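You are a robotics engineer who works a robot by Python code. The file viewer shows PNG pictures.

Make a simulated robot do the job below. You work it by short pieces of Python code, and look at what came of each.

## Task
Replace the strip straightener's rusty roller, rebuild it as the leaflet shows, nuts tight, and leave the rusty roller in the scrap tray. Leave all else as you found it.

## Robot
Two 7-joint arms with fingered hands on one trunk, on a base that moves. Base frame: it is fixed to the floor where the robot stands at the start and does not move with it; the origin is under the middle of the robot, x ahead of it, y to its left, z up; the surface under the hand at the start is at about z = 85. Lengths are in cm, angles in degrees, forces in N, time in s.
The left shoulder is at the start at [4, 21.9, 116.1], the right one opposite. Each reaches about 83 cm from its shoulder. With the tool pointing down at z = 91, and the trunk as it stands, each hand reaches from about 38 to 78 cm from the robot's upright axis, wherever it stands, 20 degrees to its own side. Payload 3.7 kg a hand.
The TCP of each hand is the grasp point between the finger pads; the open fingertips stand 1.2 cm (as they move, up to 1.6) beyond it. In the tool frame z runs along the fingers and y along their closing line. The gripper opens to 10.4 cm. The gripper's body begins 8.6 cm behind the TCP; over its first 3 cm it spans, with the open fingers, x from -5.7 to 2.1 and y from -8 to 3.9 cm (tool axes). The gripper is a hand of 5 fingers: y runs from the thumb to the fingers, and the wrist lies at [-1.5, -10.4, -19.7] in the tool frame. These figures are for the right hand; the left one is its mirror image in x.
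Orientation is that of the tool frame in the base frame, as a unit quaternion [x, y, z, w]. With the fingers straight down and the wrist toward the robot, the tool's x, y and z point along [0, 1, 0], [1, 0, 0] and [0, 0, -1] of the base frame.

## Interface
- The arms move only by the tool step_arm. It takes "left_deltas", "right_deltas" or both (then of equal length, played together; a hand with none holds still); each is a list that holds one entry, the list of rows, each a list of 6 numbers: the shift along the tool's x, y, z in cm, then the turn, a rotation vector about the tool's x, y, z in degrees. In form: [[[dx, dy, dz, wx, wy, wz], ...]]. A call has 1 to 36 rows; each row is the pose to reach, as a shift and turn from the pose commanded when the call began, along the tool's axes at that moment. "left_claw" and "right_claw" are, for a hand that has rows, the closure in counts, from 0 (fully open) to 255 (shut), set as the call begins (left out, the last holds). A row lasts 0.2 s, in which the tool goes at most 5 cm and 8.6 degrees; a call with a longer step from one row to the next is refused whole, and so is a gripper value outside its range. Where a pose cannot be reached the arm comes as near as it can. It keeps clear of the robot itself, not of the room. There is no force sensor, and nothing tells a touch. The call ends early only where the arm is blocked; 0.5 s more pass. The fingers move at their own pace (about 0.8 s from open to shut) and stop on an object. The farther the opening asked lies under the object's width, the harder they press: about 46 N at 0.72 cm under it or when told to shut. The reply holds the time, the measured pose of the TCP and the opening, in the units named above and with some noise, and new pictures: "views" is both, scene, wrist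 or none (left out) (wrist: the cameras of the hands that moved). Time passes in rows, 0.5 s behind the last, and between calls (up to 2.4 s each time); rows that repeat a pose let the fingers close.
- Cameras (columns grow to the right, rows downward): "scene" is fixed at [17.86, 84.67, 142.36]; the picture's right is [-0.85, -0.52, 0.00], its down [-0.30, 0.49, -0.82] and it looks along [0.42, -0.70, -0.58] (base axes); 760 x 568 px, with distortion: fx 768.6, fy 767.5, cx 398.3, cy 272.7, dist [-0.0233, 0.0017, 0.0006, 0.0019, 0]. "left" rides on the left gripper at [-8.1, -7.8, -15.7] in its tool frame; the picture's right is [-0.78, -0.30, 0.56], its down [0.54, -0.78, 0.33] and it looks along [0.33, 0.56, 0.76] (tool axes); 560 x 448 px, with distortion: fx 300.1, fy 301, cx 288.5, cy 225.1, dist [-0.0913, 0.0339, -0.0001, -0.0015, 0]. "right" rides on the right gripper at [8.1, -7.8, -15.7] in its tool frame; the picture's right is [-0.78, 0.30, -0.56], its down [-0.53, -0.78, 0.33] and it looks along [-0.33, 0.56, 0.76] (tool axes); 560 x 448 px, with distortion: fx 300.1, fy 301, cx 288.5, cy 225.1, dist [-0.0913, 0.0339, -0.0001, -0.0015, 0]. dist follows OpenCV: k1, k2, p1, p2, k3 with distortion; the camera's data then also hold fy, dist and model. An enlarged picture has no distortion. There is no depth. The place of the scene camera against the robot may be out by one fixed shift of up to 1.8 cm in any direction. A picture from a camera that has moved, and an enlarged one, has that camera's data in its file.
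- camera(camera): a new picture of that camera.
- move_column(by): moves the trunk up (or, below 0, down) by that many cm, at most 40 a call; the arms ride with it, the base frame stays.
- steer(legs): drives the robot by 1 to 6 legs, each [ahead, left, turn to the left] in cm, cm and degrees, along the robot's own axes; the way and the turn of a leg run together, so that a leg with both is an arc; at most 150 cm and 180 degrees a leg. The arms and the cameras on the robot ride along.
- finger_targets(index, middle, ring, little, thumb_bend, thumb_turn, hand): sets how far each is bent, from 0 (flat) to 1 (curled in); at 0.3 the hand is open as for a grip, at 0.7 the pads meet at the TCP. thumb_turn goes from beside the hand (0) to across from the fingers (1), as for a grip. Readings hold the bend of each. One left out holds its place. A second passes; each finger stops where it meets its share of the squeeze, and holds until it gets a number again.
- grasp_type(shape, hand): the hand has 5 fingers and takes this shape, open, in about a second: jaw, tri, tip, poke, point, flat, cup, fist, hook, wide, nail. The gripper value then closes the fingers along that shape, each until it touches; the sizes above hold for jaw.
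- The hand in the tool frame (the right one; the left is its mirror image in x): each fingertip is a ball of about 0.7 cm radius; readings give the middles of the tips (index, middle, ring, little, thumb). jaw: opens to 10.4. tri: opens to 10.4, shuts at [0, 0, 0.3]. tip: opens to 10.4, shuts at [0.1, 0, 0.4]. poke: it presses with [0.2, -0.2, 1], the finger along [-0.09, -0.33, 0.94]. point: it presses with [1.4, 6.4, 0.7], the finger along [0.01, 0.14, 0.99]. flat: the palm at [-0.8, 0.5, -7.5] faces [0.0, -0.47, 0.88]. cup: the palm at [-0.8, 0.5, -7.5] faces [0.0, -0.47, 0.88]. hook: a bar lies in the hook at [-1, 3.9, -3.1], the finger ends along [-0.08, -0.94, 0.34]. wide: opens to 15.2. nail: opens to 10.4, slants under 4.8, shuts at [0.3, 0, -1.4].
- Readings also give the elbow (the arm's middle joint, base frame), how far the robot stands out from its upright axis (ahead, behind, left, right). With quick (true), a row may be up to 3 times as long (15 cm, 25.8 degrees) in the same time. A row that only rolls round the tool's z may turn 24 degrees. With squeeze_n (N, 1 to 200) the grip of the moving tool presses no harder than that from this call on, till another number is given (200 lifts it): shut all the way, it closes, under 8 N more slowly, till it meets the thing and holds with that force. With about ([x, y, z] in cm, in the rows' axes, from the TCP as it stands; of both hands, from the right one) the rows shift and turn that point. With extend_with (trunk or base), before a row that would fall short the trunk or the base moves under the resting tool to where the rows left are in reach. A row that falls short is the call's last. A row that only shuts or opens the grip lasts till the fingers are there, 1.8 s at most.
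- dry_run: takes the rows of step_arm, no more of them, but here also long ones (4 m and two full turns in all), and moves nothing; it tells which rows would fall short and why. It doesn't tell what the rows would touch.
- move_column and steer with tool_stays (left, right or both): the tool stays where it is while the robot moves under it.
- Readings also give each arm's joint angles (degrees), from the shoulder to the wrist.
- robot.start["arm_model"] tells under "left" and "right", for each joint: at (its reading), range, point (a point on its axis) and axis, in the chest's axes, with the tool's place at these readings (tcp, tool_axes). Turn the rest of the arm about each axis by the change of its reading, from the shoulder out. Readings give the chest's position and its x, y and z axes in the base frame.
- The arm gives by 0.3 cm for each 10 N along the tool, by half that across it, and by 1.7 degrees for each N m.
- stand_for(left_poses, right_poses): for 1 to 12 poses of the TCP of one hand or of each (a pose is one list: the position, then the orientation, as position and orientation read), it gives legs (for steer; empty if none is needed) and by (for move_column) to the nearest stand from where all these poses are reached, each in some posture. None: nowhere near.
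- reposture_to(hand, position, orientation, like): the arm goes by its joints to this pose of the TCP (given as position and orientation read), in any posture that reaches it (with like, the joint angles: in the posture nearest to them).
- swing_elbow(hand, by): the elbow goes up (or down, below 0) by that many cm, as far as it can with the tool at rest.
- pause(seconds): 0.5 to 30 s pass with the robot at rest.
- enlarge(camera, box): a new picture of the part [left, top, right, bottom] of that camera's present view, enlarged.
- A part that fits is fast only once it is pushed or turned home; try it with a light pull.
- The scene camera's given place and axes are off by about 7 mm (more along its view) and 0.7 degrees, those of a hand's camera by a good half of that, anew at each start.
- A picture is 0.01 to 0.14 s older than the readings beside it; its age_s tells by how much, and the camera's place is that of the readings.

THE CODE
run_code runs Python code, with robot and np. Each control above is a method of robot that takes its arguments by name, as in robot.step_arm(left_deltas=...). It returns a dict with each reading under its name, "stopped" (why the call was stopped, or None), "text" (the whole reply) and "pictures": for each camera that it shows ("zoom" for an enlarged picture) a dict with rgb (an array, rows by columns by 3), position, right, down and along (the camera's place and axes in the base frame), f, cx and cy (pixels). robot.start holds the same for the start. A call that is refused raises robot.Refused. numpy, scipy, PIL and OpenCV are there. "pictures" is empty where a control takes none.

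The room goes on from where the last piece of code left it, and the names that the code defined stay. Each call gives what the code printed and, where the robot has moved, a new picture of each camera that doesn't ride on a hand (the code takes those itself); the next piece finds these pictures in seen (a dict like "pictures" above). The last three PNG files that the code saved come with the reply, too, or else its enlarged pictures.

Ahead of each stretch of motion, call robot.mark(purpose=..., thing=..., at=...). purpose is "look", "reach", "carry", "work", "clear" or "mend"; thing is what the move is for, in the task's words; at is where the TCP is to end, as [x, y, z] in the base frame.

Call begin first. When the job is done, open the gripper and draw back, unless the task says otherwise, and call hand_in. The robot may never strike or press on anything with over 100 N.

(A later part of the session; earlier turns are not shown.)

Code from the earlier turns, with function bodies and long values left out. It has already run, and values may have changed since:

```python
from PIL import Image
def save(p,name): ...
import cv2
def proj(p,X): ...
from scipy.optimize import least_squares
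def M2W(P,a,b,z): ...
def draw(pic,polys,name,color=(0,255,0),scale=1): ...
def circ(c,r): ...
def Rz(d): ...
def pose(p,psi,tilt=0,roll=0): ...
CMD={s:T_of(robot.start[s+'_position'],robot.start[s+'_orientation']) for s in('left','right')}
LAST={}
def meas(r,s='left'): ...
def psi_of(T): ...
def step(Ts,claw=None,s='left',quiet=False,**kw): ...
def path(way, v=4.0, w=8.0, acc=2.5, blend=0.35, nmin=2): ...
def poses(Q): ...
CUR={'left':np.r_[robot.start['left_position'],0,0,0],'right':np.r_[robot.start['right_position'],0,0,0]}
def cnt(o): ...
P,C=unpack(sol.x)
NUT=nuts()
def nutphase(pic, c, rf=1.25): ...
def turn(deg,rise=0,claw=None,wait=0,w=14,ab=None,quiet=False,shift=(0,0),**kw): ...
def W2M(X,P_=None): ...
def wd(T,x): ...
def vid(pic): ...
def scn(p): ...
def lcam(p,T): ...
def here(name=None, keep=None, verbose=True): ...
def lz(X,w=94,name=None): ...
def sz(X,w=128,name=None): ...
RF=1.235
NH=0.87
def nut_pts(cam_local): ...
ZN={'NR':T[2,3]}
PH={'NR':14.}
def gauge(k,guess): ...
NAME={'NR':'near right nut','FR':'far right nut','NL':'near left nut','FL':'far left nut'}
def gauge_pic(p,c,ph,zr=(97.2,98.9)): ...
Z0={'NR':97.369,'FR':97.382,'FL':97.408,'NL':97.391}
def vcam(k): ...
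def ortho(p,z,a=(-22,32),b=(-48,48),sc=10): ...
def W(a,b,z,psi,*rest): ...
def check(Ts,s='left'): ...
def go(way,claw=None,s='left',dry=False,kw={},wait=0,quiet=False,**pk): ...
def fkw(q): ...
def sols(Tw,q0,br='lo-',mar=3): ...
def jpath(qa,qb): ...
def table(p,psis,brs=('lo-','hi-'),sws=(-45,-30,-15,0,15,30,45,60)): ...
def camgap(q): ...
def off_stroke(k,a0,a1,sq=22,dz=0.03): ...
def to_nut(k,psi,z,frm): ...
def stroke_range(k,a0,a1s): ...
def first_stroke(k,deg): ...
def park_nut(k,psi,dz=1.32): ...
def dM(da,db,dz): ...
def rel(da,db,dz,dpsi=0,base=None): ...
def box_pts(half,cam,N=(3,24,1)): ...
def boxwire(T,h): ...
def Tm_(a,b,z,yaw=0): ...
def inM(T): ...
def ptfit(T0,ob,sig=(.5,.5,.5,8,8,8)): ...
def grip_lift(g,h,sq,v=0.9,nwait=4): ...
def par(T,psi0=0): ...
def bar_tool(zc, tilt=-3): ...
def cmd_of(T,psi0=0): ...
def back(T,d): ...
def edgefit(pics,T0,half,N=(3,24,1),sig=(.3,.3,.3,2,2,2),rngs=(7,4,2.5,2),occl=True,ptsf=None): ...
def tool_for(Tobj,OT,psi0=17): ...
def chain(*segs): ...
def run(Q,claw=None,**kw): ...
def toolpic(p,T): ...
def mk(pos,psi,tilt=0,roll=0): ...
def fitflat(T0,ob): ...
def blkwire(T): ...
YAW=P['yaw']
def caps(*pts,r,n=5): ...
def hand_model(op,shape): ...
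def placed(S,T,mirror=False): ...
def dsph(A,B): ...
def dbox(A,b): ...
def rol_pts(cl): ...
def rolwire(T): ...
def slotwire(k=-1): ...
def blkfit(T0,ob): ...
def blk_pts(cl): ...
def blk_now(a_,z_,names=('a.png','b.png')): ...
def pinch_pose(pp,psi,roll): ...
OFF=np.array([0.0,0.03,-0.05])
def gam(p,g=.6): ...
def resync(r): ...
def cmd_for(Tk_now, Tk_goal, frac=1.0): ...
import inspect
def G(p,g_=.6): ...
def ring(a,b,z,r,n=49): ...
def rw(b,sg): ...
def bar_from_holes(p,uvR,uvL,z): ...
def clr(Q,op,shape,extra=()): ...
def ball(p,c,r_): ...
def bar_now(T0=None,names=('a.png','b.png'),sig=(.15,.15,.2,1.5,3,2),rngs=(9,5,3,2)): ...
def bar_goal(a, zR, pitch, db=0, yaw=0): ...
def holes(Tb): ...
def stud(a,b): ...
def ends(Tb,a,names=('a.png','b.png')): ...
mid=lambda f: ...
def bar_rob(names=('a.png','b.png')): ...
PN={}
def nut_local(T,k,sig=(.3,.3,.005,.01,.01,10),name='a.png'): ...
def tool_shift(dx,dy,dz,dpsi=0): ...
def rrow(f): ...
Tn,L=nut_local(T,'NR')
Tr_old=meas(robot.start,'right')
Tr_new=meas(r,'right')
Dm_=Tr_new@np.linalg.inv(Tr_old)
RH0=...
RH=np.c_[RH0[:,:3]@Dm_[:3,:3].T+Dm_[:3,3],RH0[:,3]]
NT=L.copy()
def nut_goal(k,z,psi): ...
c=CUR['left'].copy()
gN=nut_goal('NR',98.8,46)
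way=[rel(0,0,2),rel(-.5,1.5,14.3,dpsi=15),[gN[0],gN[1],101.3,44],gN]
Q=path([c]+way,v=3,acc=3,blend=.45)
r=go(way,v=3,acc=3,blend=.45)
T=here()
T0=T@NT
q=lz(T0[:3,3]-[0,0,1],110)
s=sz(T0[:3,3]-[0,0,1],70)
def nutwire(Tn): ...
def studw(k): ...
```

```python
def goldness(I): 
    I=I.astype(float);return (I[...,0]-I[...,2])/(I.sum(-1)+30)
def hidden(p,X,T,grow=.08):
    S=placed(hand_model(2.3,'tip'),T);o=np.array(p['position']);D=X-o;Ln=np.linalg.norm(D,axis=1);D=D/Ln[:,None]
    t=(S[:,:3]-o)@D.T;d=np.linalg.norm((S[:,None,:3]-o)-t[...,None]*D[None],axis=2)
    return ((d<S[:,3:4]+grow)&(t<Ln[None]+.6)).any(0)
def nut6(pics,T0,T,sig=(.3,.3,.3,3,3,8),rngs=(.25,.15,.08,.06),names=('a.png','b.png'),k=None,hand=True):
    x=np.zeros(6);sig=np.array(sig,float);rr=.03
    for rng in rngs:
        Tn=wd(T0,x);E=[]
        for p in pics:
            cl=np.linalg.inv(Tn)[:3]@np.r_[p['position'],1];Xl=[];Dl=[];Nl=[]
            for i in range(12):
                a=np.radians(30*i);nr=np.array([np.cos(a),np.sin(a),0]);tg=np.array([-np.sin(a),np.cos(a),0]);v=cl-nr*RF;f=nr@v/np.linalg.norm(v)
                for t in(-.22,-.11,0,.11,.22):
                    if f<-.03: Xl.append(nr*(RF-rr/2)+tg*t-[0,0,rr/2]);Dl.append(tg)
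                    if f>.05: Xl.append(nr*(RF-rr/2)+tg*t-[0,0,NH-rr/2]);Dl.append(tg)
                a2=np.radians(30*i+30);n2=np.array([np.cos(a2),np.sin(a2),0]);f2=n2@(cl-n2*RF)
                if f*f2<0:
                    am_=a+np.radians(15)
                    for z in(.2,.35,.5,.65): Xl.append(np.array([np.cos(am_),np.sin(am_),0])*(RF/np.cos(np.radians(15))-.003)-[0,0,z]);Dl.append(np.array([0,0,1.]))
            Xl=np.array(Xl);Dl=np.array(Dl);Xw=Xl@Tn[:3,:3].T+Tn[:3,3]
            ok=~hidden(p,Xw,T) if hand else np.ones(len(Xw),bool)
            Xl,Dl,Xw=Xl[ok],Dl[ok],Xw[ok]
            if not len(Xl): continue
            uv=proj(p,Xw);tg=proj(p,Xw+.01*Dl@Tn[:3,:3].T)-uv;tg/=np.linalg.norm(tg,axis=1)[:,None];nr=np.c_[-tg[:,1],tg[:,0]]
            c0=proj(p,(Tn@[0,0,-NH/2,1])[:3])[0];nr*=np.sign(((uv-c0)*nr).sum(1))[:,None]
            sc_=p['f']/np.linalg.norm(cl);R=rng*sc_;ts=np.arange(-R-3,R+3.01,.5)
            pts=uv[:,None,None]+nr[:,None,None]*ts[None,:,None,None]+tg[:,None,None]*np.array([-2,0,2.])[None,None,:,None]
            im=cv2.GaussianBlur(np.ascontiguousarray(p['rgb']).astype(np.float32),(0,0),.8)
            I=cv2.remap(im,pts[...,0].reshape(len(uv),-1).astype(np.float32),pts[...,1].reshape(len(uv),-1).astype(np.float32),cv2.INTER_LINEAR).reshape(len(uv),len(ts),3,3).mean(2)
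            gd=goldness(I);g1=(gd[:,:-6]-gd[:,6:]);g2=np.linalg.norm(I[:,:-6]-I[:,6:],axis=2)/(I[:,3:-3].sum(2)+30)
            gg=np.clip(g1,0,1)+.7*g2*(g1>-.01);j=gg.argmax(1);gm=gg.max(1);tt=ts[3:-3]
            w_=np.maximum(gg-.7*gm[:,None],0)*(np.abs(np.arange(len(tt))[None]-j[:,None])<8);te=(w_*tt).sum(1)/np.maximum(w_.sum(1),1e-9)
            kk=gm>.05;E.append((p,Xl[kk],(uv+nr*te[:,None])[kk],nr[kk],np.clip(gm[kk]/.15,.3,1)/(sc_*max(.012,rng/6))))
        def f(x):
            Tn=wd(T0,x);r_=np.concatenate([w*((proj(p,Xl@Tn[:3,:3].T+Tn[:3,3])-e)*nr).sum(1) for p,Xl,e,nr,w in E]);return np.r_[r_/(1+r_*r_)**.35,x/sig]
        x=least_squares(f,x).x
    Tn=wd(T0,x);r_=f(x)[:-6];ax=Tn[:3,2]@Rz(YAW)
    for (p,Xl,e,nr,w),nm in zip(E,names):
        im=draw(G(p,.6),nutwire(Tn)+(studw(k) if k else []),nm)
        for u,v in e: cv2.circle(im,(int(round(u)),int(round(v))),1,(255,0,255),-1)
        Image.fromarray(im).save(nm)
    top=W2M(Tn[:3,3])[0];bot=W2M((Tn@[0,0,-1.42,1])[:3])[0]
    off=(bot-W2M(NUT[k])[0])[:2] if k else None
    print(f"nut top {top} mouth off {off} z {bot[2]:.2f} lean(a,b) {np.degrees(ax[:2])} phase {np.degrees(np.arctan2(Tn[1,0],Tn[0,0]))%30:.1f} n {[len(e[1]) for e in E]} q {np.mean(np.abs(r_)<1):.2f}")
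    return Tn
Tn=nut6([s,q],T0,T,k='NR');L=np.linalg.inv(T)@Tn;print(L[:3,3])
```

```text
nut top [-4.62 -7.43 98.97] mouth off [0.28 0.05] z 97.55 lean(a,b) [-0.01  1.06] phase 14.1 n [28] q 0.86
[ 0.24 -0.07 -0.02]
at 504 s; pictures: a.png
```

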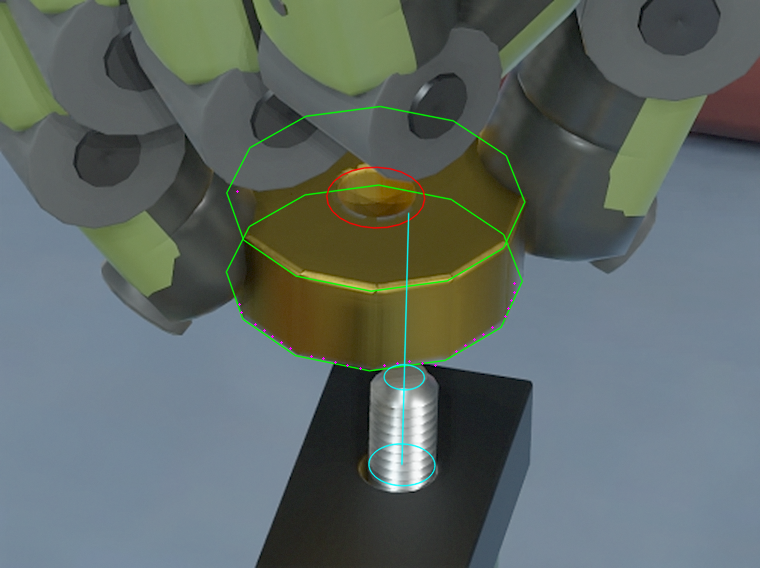

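```python
def hidden(p,X,T,grow=.08):
    S=hand_model(2.3,'tip');S=S[(S[:,0]>-3)&(S[:,2]>-10)];S=placed(S,T);o=np.array(p['position']);D=X-o;Ln=np.linalg.norm(D,axis=1);D=D/Ln[:,None]
    t=(S[:,:3]-o)@D.T;d=np.linalg.norm((S[:,None,:3]-o)-t[...,None]*D[None],axis=2)
    return ((d<S[:,3:4]+grow)&(t<Ln[None]+.6)).any(0)
Tn=nut6([s,q],T0,T,k='NR');L=np.linalg.inv(T)@Tn;print(L[:3,3])
```

```text
nut top [-4.59 -7.54 98.85] mouth off [0.3  0.03] z 97.44 lean(a,b) [ 0.35 -2.76] phase 17.7 n [28, 44] q 0.61
[ 0.13 -0.09  0.09]
at 504 s; pictures: a.png, b.png
```

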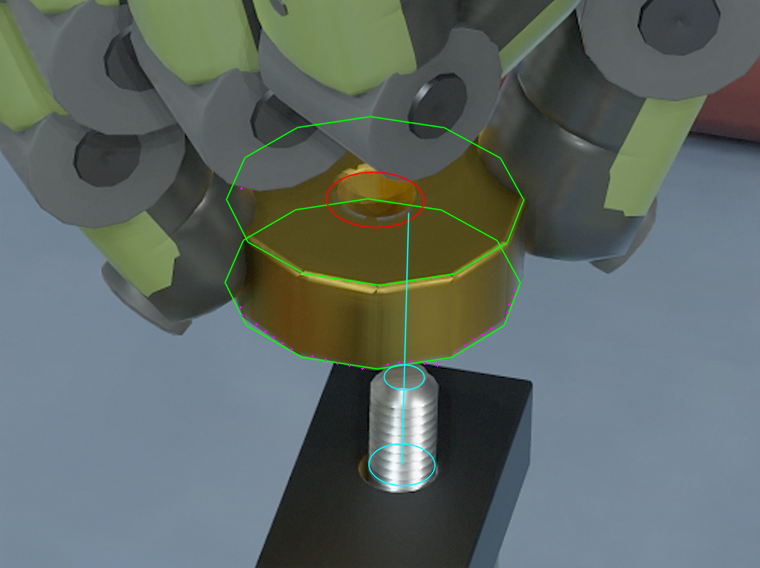

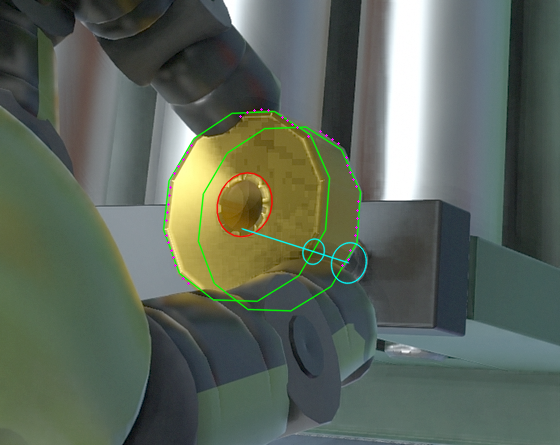

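```python
s=sz(Tn[:3,3]-[0,0,.5],40);q=lz(Tn[:3,3]-[0,0,.4],60);save(G(s,.6),'a.png');save(G(q,.8),'b.png');print(s['f'],q['f'],s['rgb'].shape,q['rgb'].shape)
```

```text
11568.0 2759.0 (568, 760, 3) (445, 560, 3)
at 504 s; pictures: a.png, b.png
```

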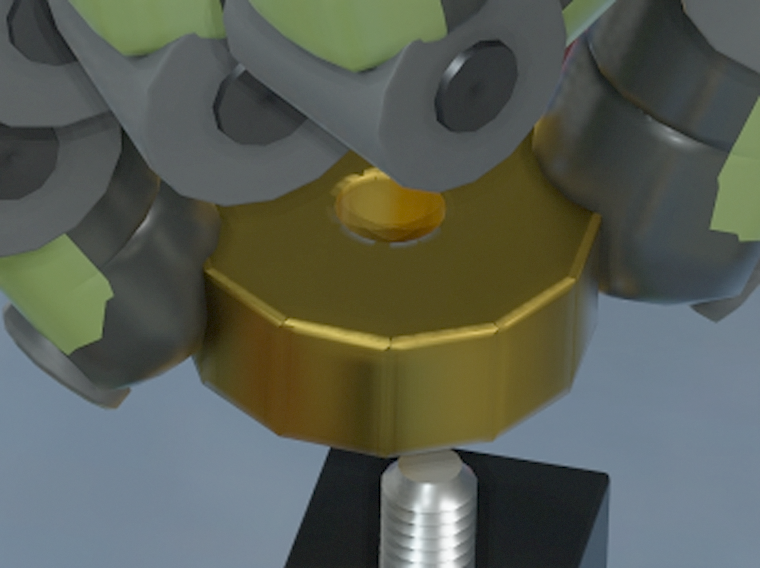

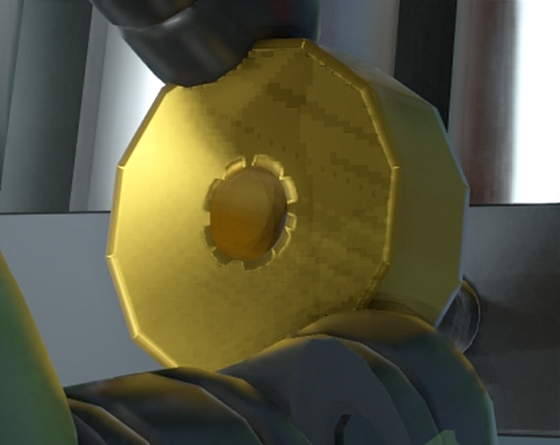

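```python
RV=RF/np.cos(np.radians(15))
def nutpts(T0,obs,free=False,k=None):
    an=np.radians(15+30*np.arange(12));U=np.c_[np.cos(an),np.sin(an),0*an];ob=[]
    for p,kind,uvs in obs:
        for uv in uvs:
            if kind=='h': ob.append((p,np.array(uv,float),None,kind));continue
            X=U*RV-[0,0,NH if kind=='b' else 0];i=np.linalg.norm(proj(p,X@T0[:3,:3].T+T0[:3,3])-uv,axis=1).argmin();ob.append((p,np.array(uv,float),i,kind))
    def loc(i,kind,d):
        if kind=='h': return np.array([0,0,-.03])
        return U[i]*(RV+d[0]-(.02 if kind=='t' else .012))-[0,0,NH+d[1]-.012 if kind=='b' else .02]
    def f(x):
        Tn=wd(T0,x[:6]);return np.r_[np.concatenate([(proj(p,(Tn@np.r_[loc(i,kd,x[6:]),1])[:3])[0]-uv)/1.5 for p,uv,i,kd in ob]),x[:6]/np.array([1,1,1,10,10,10]),x[6:]/(.1 if free else 1e-4)]
    x=least_squares(f,np.zeros(8)).x;Tn=wd(T0,x[:6]);res=f(x)[:-8].reshape(-1,2)*1.5
    top=W2M(Tn[:3,3])[0];bot=W2M((Tn@[0,0,-1.42,1])[:3])[0];ax=Tn[:3,2]@Rz(YAW)
    print(f"top {top} mouth off {(bot-W2M(NUT[k])[0])[:2]} z {bot[2]:.2f} lean {np.degrees(ax[:2])} phase {np.degrees(np.arctan2(Tn[1,0],Tn[0,0]))%30:.1f} dims {x[6:].round(3).tolist()} rms {np.sqrt((res**2).mean()):.1f}")
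    return Tn,res
obs=[(s,'t',[(207,268),(285,325),(390,345),(497,330),(574,282),(598,215)]),(s,'b',[(203,384),(279,436),(388,457),(494,441),(570,390)]),(s,'h',[(389,204)]),
(q,'t',[(120,167),(109,257),(135,338),(165,89),(303,40),(365,88),(396,168),(387,263)]),(q,'b',[(435,106),(469,187),(462,278)]),(q,'h',[(251,212)])]
Tn2,res=nutpts(Tn,obs,k='NR');Tn3,res3=nutpts(Tn,obs,True,k='NR');print(res3.round(0).tolist())
_=nutpts(Tn,obs[:3],k='NR');_=nutpts(Tn,obs[3:],k='NR')
```

```text
top [-4.61 -7.55 98.91] mouth off [ 0.32 -0.1 ] z 97.49 lean [-1.32  2.02] phase 16.0 dims [0.0, 0.0] rms 3.3
top [-4.61 -7.56 98.94] mouth off [ 0.32 -0.13] z 97.52 lean [-1.59  3.03] phase 15.7 dims [0.019, 0.057] rms 1.8
[[2.0, 3.0], [1.0, -1.0], [1.0, 0.0], [0.0, -0.0], [0.0, -1.0], [3.0, -2.0], [2.0, -2.0], [2.0, -1.0], [-2.0, 0.0], [-2.0, 0.0], [-1.0, 2.0], [3.0, 5.0], [1.0, -2.0], [1.0, -2.0], [1.0, -2.0], [-1.0, -1.0], [0.0, -1.0], [-0.0, -5.0], [0.0, -3.0], [1.0, -1.0], [1.0, 1.0], [-1.0, -0.0], [-2.0, 4.0], [-2.0, -0.0]]
top [ -4.91  -6.12 100.04] mouth off [0.02 1.34] z 98.63 lean [-1.41  1.93] phase 16.4 dims [-0.0, 0.0] rms 2.1
top [-4.69 -7.79 99.26] mouth off [ 0.26 -0.37] z 97.85 lean [-1.99  3.3 ] phase 15.7 dims [-0.0, 0.0] rms 1.7
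at 504 s; pictures: none, as the robot has not moved
```

```python
def upright(Tn,k,z):
    Tg=np.eye(4);Tg[:3,:3]=Rz(np.degrees(np.arctan2(Tn[1,0],Tn[0,0])));Tg[:3,3]=[*NUT[k][:2],z];return Tg
Tn=Tn3;NT=np.linalg.inv(T)@Tn
g1=cmd_for(Tn,upright(Tn,'NR',98.56));print(np.round(g1,2))
r=go([g1],v=.3,w=2)
def nut_look(k,dz=.5):
    T=here();T0=T@NT;s=sz(T0[:3,3]-[0,0,dz],50);q=lz(T0[:3,3]-[0,0,.4],70)
    print('by hand',W2M(T0[:3,3])[0]-np.r_[W2M(NUT[k])[0][:2],0],'lean',np.degrees((T0[:3,2]@Rz(YAW))[:2]))
    return T,T0,s,q
T,T0,s,q=nut_look('NR')
def vdraw(Tn,k,s,q):
    an=np.radians(15+30*np.arange(12));U=np.c_[np.cos(an),np.sin(an),0*an]*(RV)
    pts=[([x],(0,255,0)) for x in np.vstack([U-[0,0,.02],U-[0,0,.915],[[0,0,-.03]]])@Tn[:3,:3].T+Tn[:3,3]]
    draw(G(s,.6),pts+studw(k),'a.png');draw(G(q,.75),pts+studw(k),'b.png')
vdraw(T0,'NR',s,q)
```

```text
[46.3  34.4  98.44 46.   -0.04  3.42]
t=505.7 stop=None pos=[46.38 34.54 98.6 ] psi=45.5 dpos=[0.08 0.14 0.16] drot=[-0.32  0.32 -0.55] open=1.93 q=[97.1, 63.9, -91.0, 117.2, 58.7, -100.7, 93.1]
here [46.37 34.55 98.54] psi 45.4 vs reading [-0.01  0.01 -0.06  0.05  0.11 -0.04] vs cmd [0.07 0.16 0.1 ] n 106 med 0.22
by hand [-0.17  0.12 98.54] lean [-0.09  0.19]
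at 506 s; pictures: scene, a.png, b.png
```

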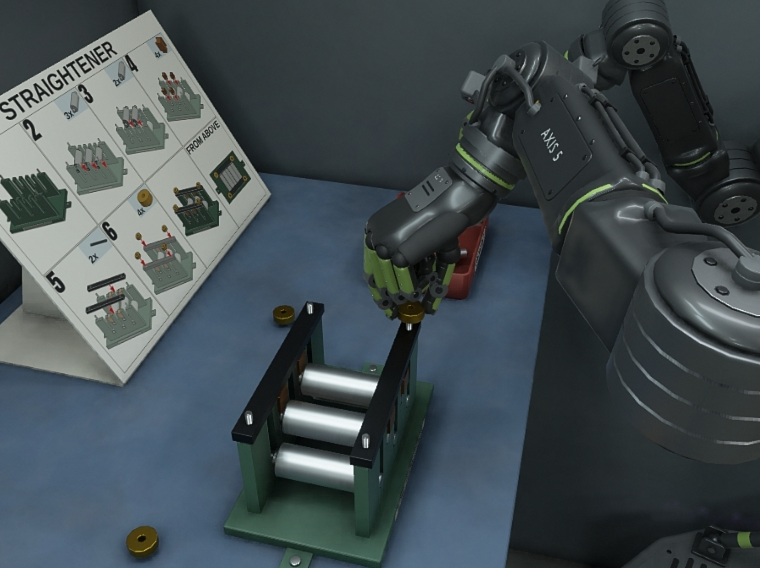

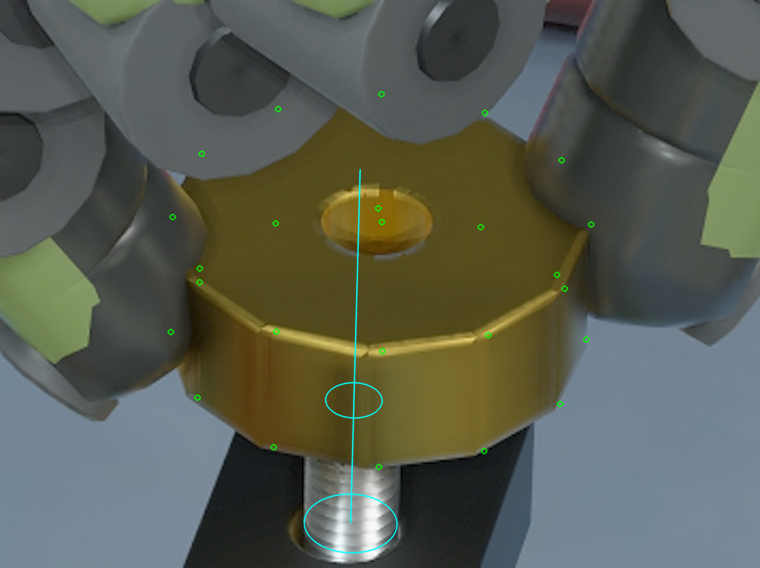

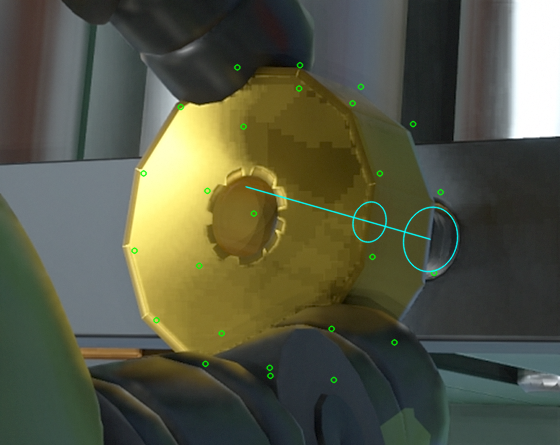

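```python
NH0=NH
def nutp(T0,obs,k):
    global NH
    NH=.925
    try: out=nutpts(T0,obs,False,k)
    finally: NH=NH0
    return out[0]
obs=[(s,'t',[(190,279),(265,328),(368,352),(477,339),(557,291),(588,228)]),(s,'b',[(187,393),(263,447),(367,467),(475,455),(556,408)]),(s,'h',[(376,221)]),
(q,'t',[(136,169),(124,249),(146,317),(180,104),(298,70),(351,104),(373,183),(365,261)]),(q,'b',[(409,127),(432,195),(425,275)]),(q,'h',[(246,214)])]
Tn=nutp(T0,obs,'NR');print((np.linalg.inv(T)@Tn)[:3,3])
vdraw(Tn,'NR',s,q)
```

```text
top [-5.06 -7.33 98.56] mouth off [-0.16  0.18] z 97.14 lean [ 0.08 -0.44] phase 13.7 dims [0.0, 0.0] rms 2.7
[ 0.17 -0.09 -0.01]
at 506 s; pictures: a.png, b.png
```

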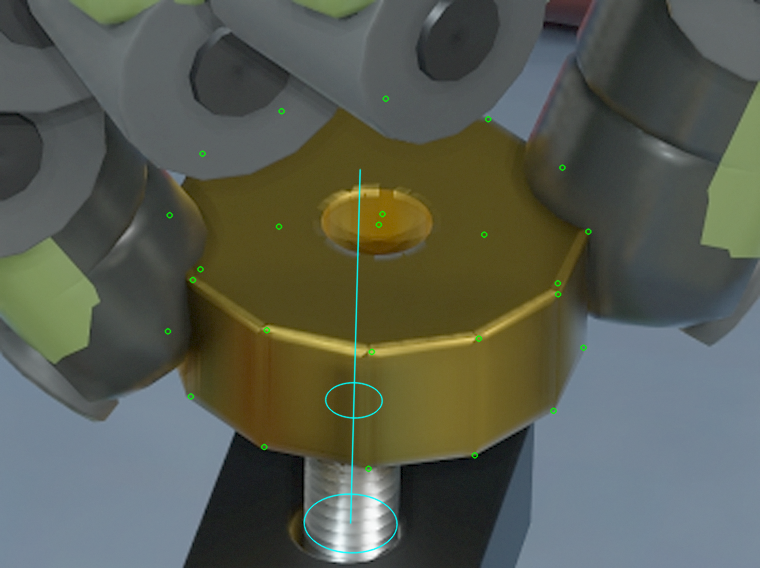

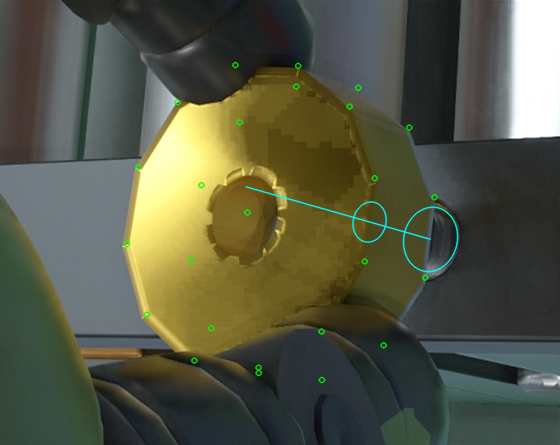

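```python
NT=np.linalg.inv(T)@Tn
r=go([rel(.15,-.17,-.06),rel(.15,-.17,-.36)],v=.12,blend=.2)
T,T0,s,q=nut_look('NR');vdraw(T0,'NR',s,q)
```

```text
t=507.6 stop=None pos=[46.63 34.5  98.1 ] psi=45.5 dpos=[0.14 0.22 0.02] drot=[-0.32  0.32 -0.55] open=1.88 q=[96.6, 63.5, -91.2, 116.8, 58.3, -100.3, 93.4]
here [46.59 34.44 98.15] psi 45.4 vs reading [-0.04 -0.06  0.05  0.01  0.08 -0.09] vs cmd [0.1  0.16 0.07] n 96 med 0.23
by hand [ 0.02 -0.01 98.17] lean [ 0.07 -0.4 ]
at 508 s; pictures: scene, a.png, b.png
```

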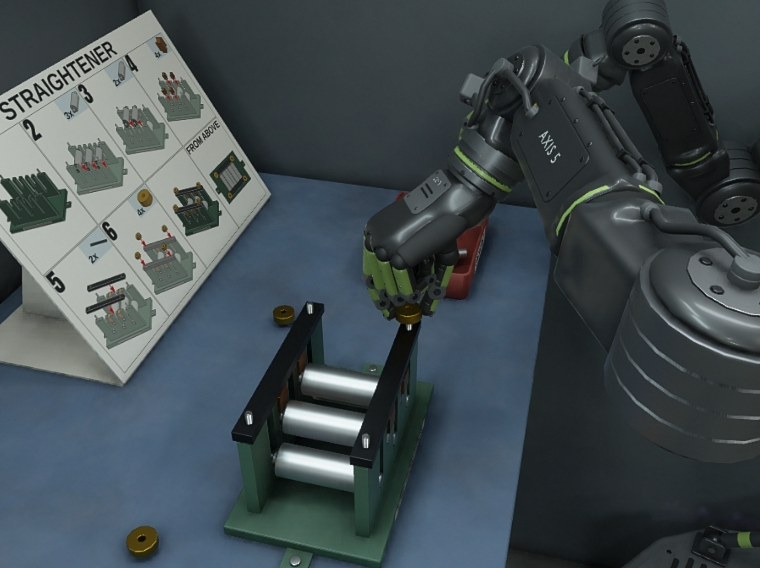

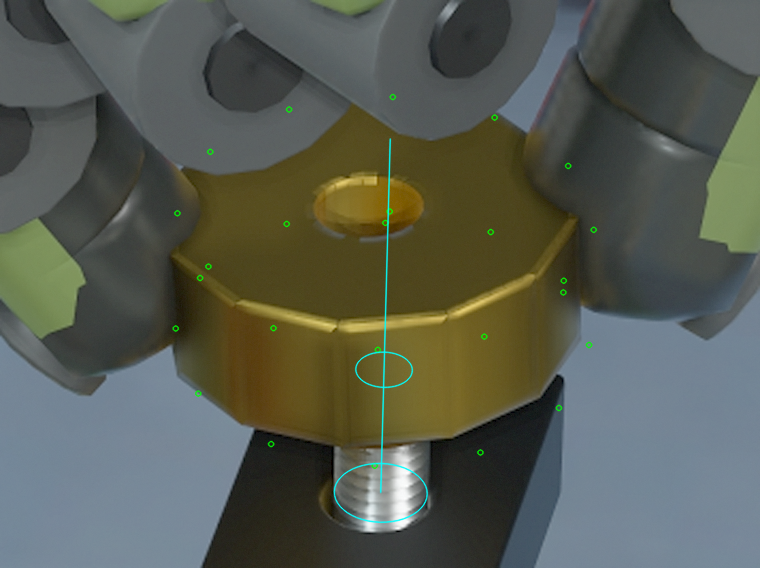

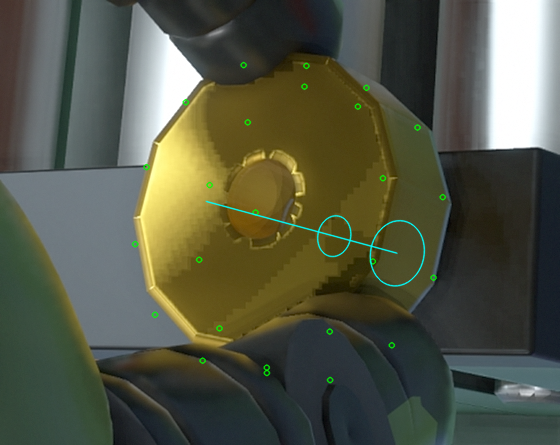

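```python
obs=[(s,'t',[(173,257),(238,302),(336,327),(447,317),(534,276),(576,215)]),(s,'b',[(178,375),(245,425),(342,447),(453,437),(539,398),(580,340)]),(s,'h',[(368,206)]),
(q,'t',[(151,141),(136,217),(151,289),(197,339),(201,79),(326,57),(375,103),(396,179),(380,254)]),(q,'b',[(432,128),(451,204),(437,277)]),(q,'h',[(264,199)])]
T1=T0.copy();T1[:3,3]+=dM(.1,-.05,.08);T1[:3,:3]=Rz(-6)@T1[:3,:3]
Tn=nutp(T1,obs,'NR');print((np.linalg.inv(T)@Tn)[:3,3],r['left_fingertips'])
vdraw(Tn,'NR',s,q)
```

```text
top [-4.75 -7.59 98.19] mouth off [ 0.07 -0.01] z 96.77 lean [ 2.86 -3.05] phase 8.9 dims [0.0, 0.0] rms 2.9
[ 0.04 -0.01 -0.03] [[-0.26, 1.59, 0.42], [0.93, -0.23, -5.91], [2.43, -0.32, -6.47], [3.71, -0.51, -6.99], [-0.02, -1.7, 0.28]]
at 508 s; pictures: a.png, b.png
```

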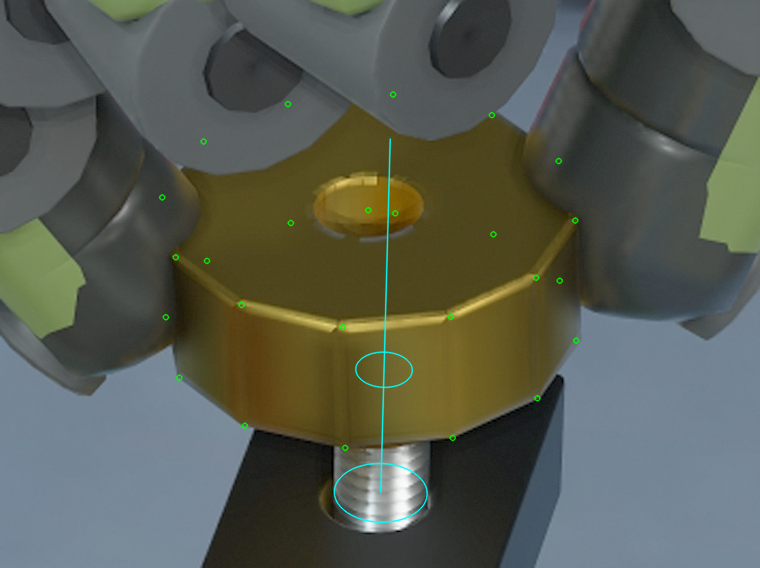

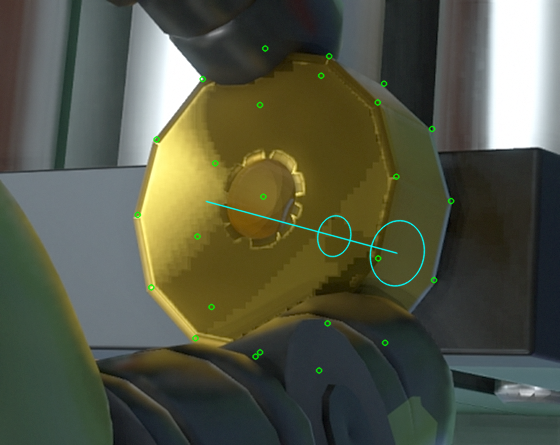

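```python
NT=np.linalg.inv(T)@Tn
g1=cmd_for(Tn,upright(Tn,'NR',97.74));print(np.round(g1,2));g1[4]=0;g1[5]=0
r=go([g1],v=.15,w=1.5)
T,T0,s,q=nut_look('NR');vdraw(T0,'NR',s,q);print(r['left_fingertips'])
```

```text
[46.33 34.32 97.64 46.08 -1.11 -0.63]
t=509.2 stop=None pos=[47.18 34.22 97.91] psi=45.7 dpos=[ 0.85 -0.1   0.27] drot=[-0.02 -0.36 -0.38] open=1.22 q=[95.7, 65.7, -90.4, 118.7, 57.0, -97.4, 95.4]
here [47.15 34.27 97.99] psi 45.6 vs reading [-0.03  0.05  0.08  0.09  0.11 -0.09] vs cmd [ 0.82 -0.05  0.35] n 90 med 0.19
by hand [ 0.63 -0.42 98.02] lean [ 0.56 -0.16]
[[-0.08, 0.82, 0.25], [0.93, -0.23, -5.91], [2.43, -0.32, -6.47], [3.71, -0.51, -6.99], [-0.88, 0.35, -0.47]]
at 509 s; pictures: scene, a.png, b.png
```

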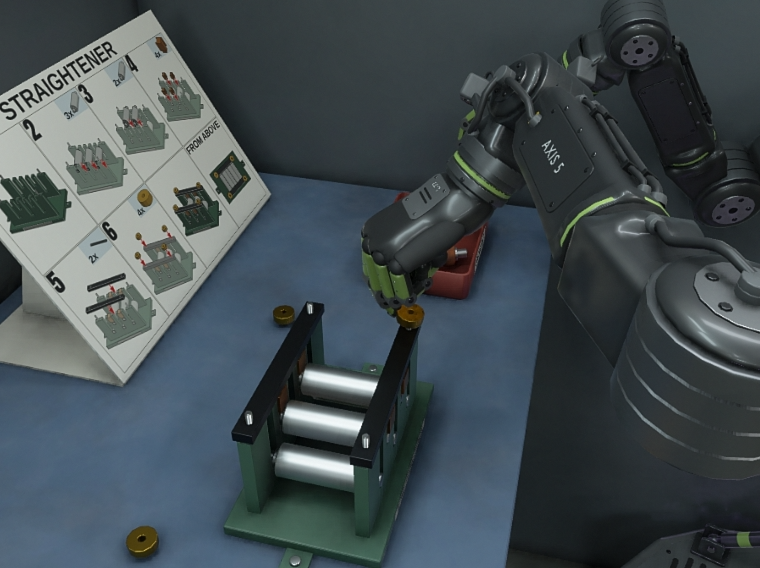

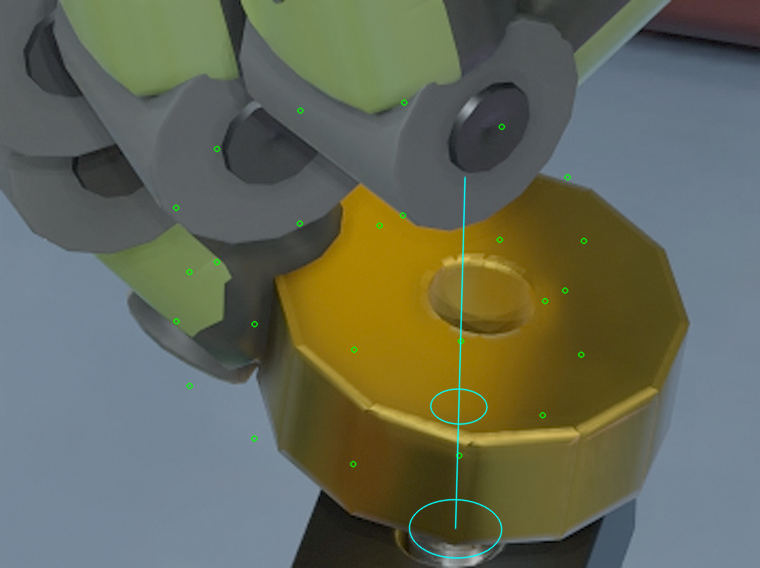

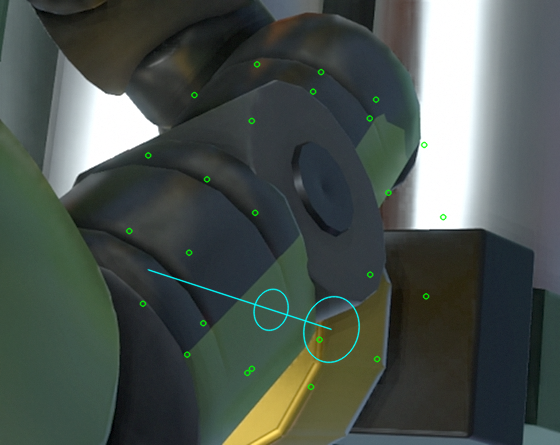

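```python
gm=tool_shift(-2.6,.5,-.15)
robot.mark(purpose='mend',thing=NAME['NR'],at=[float(v) for v in gm[:3]])
Q=path([CUR['left'],gm],v=.9,acc=1.5);print(len(Q),np.round(np.linalg.norm(Q[:,:3]-CUR['left'][:3],axis=1),2))
r=go([gm],v=.9,acc=1.5,kw=dict(squeeze_n=3))
T=here();c=NUT['NR']+[0,0,.3];s=sz(c,60);q=lz(c,90);print(r['left_fingertips'])
draw(G(s,.6),studw('NR'),'a.png');draw(G(q,.75),studw('NR'),'b.png');0
```

```text
5 [0.25 0.95 1.7  2.4  2.65]
t=510.7 stop=None pos=[48.53 33.06 97.89] psi=45.8 dpos=[-0.02  0.19  0.1 ] drot=[ 0.02  0.36 -0.28] open=0.47 q=[95.9, 61.0, -91.7, 114.4, 57.4, -97.3, 96.0]
here [48.58 32.95 97.89] psi 45.7 vs reading [ 0.05 -0.11 -0.   -0.    0.08 -0.12] vs cmd [0.03 0.08 0.1 ] n 69 med 0.26
[[-0.18, 0.85, 0.46], [0.88, -0.41, -4.81], [2.47, -0.64, -5.67], [3.49, -0.8, -6.26], [-0.05, -1.02, 0.14]]
at 511 s; pictures: scene, a.png, b.png
```

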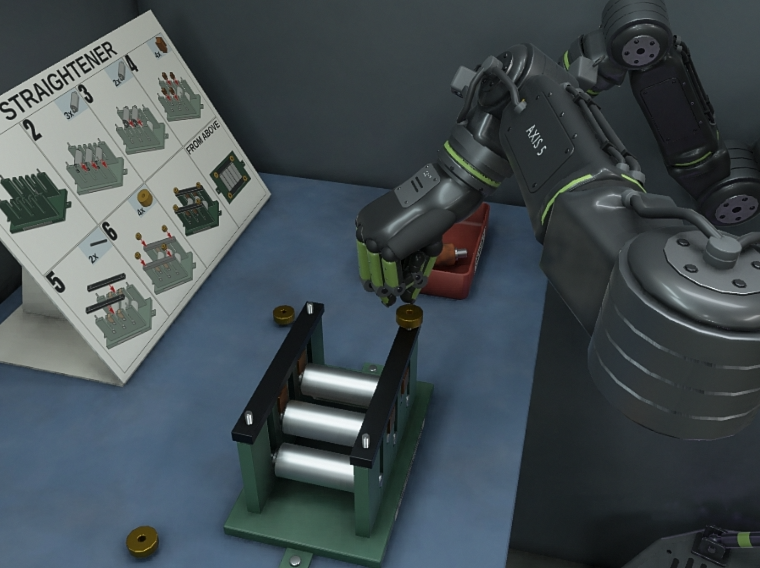

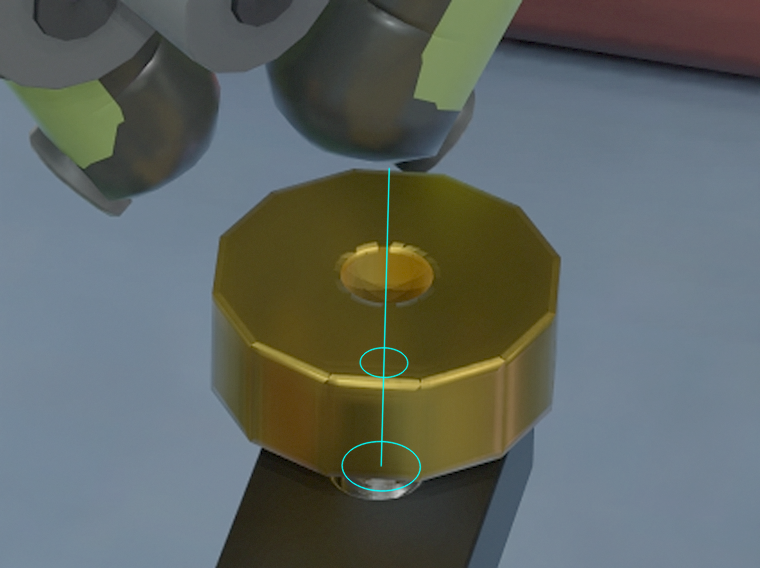

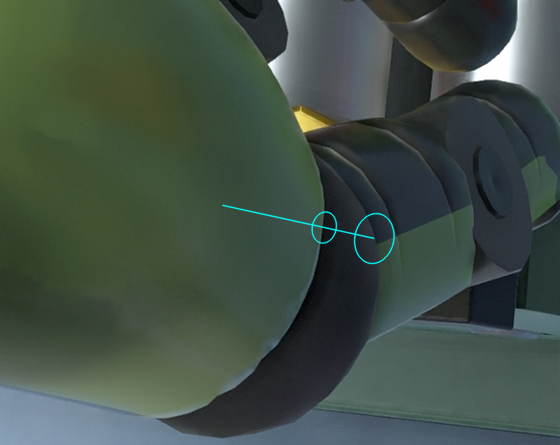

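```python
def nut_on(k,z0,ph0,s=None,name='a.png',T=None):
    s=sz(NUT[k]+[0,0,.2],64) if s is None else s
    T0=np.eye(4);T0[:3,:3]=Rz(ph0);T0[:3,3]=[*NUT[k][:2],z0];return s,T0
ph=nutphase(s,np.r_[NUT['NR'][:2],97.82]);print(ph[0])
_,T0=nut_on('NR',97.82,ph[0],s)
obs=[(s,'t',[(221,238),(216,291),(251,344),(328,378),(419,385),(502,361),(553,314),(558,259),(519,207),(446,176),(355,170),(274,193)]),(s,'b',[(212,388),(249,441),(504,457),(551,409)]),(s,'h',[(387,274)])]
def f(x):
    Tn=wd(T0,np.r_[0,0,x[0],x[1],x[2],x[3]]);an=np.radians(15+30*np.arange(12));U=np.c_[np.cos(an),np.sin(an),0*an]*(RV-.015);o=[]
    for p,kd,uvs in obs:
        X=np.array([[0,0,-.03]]) if kd=='h' else U-[0,0,.02 if kd=='t' else .913];pr=proj(p,X@Tn[:3,:3].T+Tn[:3,3])
        for uv in uvs: o.append(pr[np.linalg.norm(pr-uv,axis=1).argmin()]-uv)
    return np.concatenate(o)
x=least_squares(f,np.zeros(4)).x;print('z',97.82+x[0],'tilt',x[1:3],'phase',(ph[0]+x[3])%30,'rms',np.sqrt((f(x)**2).mean()))
PH['NR']=(ph[0]+x[3])%30
g_=sz(NUT['NR'],128);print('gauge',gauge_pic(g_,NUT['NR'],PH['NR'],(97.3,98.5)),'Z0',Z0['NR'])
```

```text
27.0
z 97.82763202795974 tilt [-0.85 -0.03] phase 26.21514572036921 rms 2.2880010700816817
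gauge (97.79079989242904, 2.8784285251389257) Z0 97.369
at 511 s; pictures: 920_zoom.png
```

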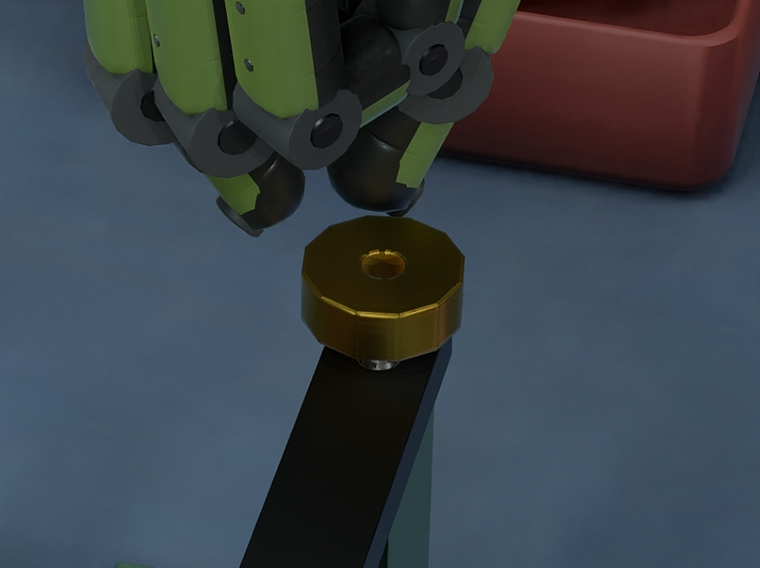

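```python
k='NR';c=CUR['left'].copy();ctr=np.r_[NUT[k][:2],97.83]-np.array([.05,.12,.08])
way=[[*(c[:3]*.8+ctr*.2),54,0,0],[*ctr,72,0,0],[*ctr,86.6,0,0]]
Q=path([c]+way,v=.7,w=8,acc=2,blend=.45)
for qq in Q:
    Tq=pose(qq[:3]+[.05,.12,.08],*qq[3:]);l=(np.linalg.inv(Tq)@np.r_[NUT[k][:2],97.83,1])[:3];print(l.round(2),round(qq[3]),'gap',round(min(np.hypot(l[0],l[1]-2.65),np.hypot(l[0],l[1]+2.65))-1.28-.8,2))
robot.mark(purpose='reach',thing=NAME[k],at=[*map(float,NUT[k][:2]),97.83])
r=go(way,claw=cnt(3.9),wait=1,v=.7,w=8,acc=2,blend=.45)
T=here();print('nut in tool',(np.linalg.inv(T)@np.r_[NUT[k][:2],97.83,1])[:3],r['left_fingertips'])
g_=sz(NUT[k],128,'a.png');print('gauge',gauge_pic(g_,NUT[k],PH[k],(97.3,98.5)));q=lz(NUT[k],110);print(nutphase(q,np.r_[NUT[k][:2],97.83])[0]);draw(q,[circ(np.r_[NUT[k][:2],97.83],1.28)],'b.png');0
```

```text
[ 2.53 -0.35  0.04] 48 gap 1.34
[ 2.14 -0.08  0.03] 54 gap 1.26
[1.48 0.1  0.02] 60 gap 0.87
[0.81 0.13 0.01] 65 gap 0.56
[0.19 0.05 0.  ] 72 gap 0.52
[-0.  0.  0.] 79 gap 0.57
[0. 0. 0.] 85 gap 0.57
[ 0. -0.  0.] 87 gap 0.57
t=513.6 stop=None pos=[46.52 34.48 97.87] psi=86.3 dpos=[0.18 0.1  0.12] drot=[-0.23  0.01 -0.27] open=3.76 q=[102.8, 52.6, -101.8, 105.6, 71.2, -113.4, 133.6]
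here [46.4  34.5  97.81] psi 86.4 vs reading [-0.12  0.02 -0.06  0.02  0.06  0.07] vs cmd [0.06 0.12 0.06] n 129 med 0.32
nut in tool [ 0.01 -0.   -0.02] [[0.03, 2.7, 0.36], [0.9, -0.48, -4.71], [2.5, -0.65, -5.47], [3.54, -0.78, -6.24], [0.03, -2.83, 0.29]]
gauge (97.79298821828839, 2.6627451405545663)
27.0
at 514 s; pictures: scene, a.png, b.png
```

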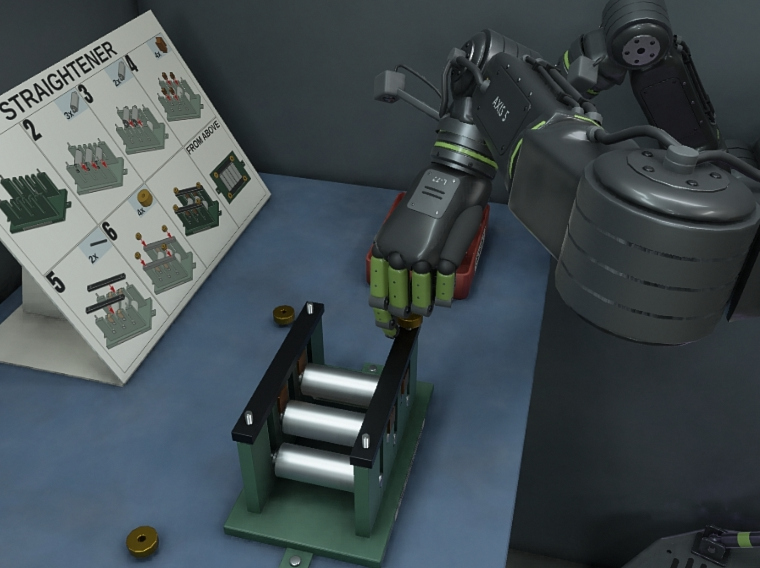

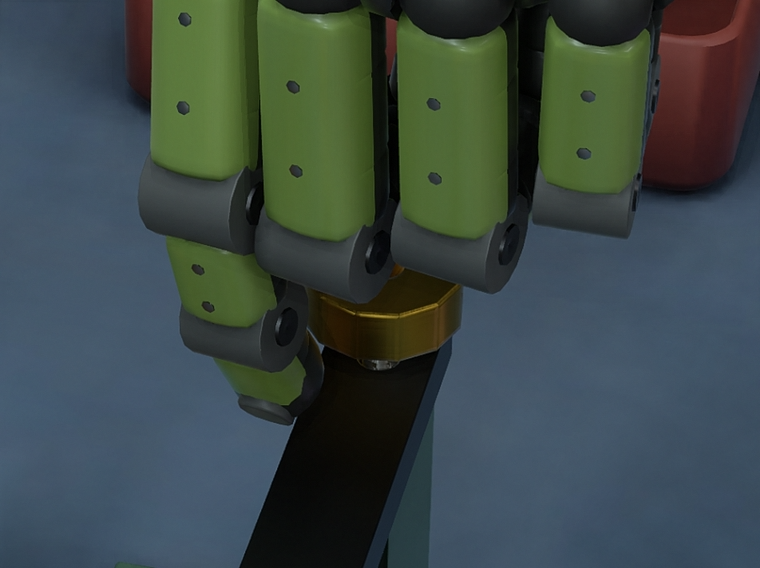

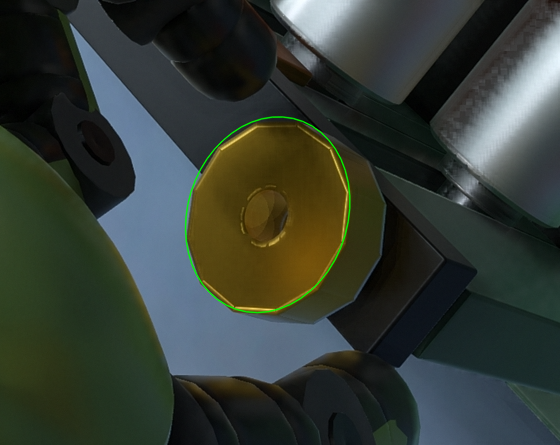

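```python
robot.mark(purpose='work',thing=NAME[k],at=[*map(float,NUT[k][:2]),97.72])
r=turn(-144.5,-.11,claw=cnt(1.6),wait=1,w=12,squeeze_n=12);print(r['left_fingertips'][0],r['left_fingertips'][4],'camgap',camgap(r['left_joint angles']))
T=here();print('nut in tool',(np.linalg.inv(T)@np.r_[NUT[k][:2],97.79,1])[:3])
q=lz(NUT[k],110);print(nutphase(q,np.r_[NUT[k][:2],97.79])[0]);draw(q,[circ(np.r_[NUT[k][:2],97.79],1.28),circ(np.r_[NUT[k][:2],97.79],.42)],'b.png');0
```

```text
t=517.9 stop=None pos=[46.58 34.46 97.85] psi=-58.3 dpos=[0.24 0.08 0.21] drot=[-0.24  0.41 -0.41] open=2.17 q=[105.7, 74.9, -103.9, 95.2, 119.2, -63.0, -44.4]
[0.0, 1.56, 0.3] [0.01, -1.84, 0.3] camgap 9.95142909787239
here [46.41 34.48 97.79] psi -58.2 vs reading [-0.17  0.02 -0.06  0.01 -0.06  0.1 ] vs cmd [0.08 0.11 0.15] n 102 med 0.32
nut in tool [-0.01 -0.03  0.  ]
4.0
at 518 s; pictures: scene, b.png
```

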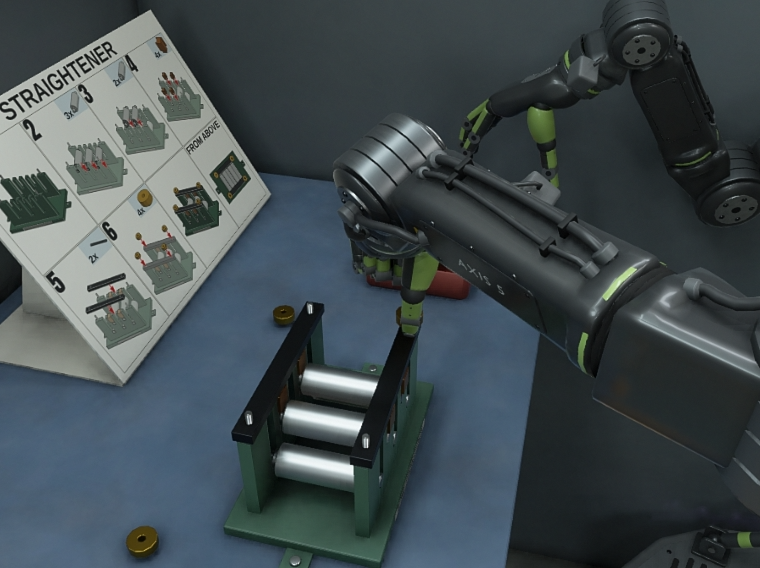

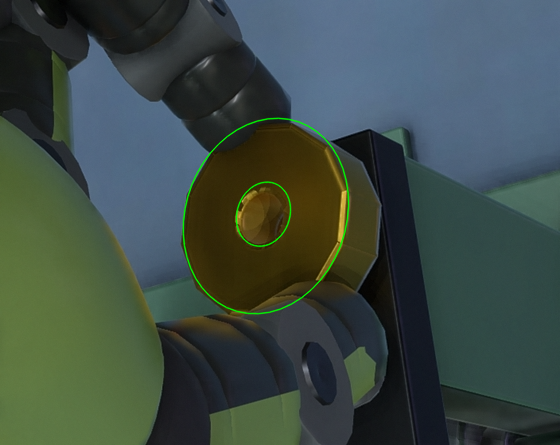

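```python
ON={'NR':144.5};ZS={'NR':97.792};PH['NR']=3.0;HO={'NR':np.array([.06,.12,.06])}
def ret(k,a0,quiet=False):
    c=CUR['left'];ex=ZS[k]-ON[k]/3600;zc=ex+.035-HO[k][2]
    robot.mark(purpose='reach',thing=NAME[k],at=[*map(float,NUT[k][:2]),float(ex)])
    r=turn(a0-c[3],zc-c[2],claw=cnt(3.9),wait=1,w=22,quiet=True)
    if r['stopped'] or 'out of reach' in r['text']: raise RuntimeError('stop')
    T=here(verbose=False);l=(np.linalg.inv(T)@np.r_[NUT[k][:2],ex+.035,1])[:3]
    q=lz(NUT[k],110);ph=nutphase(q,np.r_[NUT[k][:2],ex+.035])[0];LAST['q']=q
    g_=sz(NUT[k],128);LAST['g']=g_;z,ql=gauge_pic(g_,NUT[k],ph,(ex-.25,ex+.5))
    print(f"t={r['time_s']} {k} on {ON[k]:.0f} z {z:.3f} (exp {z-ex:+.3f}, over tight {z-Z0[k]:+.3f}) q {ql:.1f} phase {ph} hand {psi_of(T)%30:.1f} nut in tool {l} J {r['left_joint angles']}")
    PH[k]=ph;ZN[k]=z;return z,ph,l
z,ph,l=ret('NR',92.6);save(LAST['g'],'a.png')
```

```text
t=521.0 NR on 144 z 97.752 (exp +0.000, over tight +0.383) q 2.4 phase 4.0 hand 2.3 nut in tool [-0.06  0.04 -0.01] J [113.1, 48.6, -115.9, 102.8, 80.1, -108.4, 140.0]
at 521 s; pictures: scene, a.png
```

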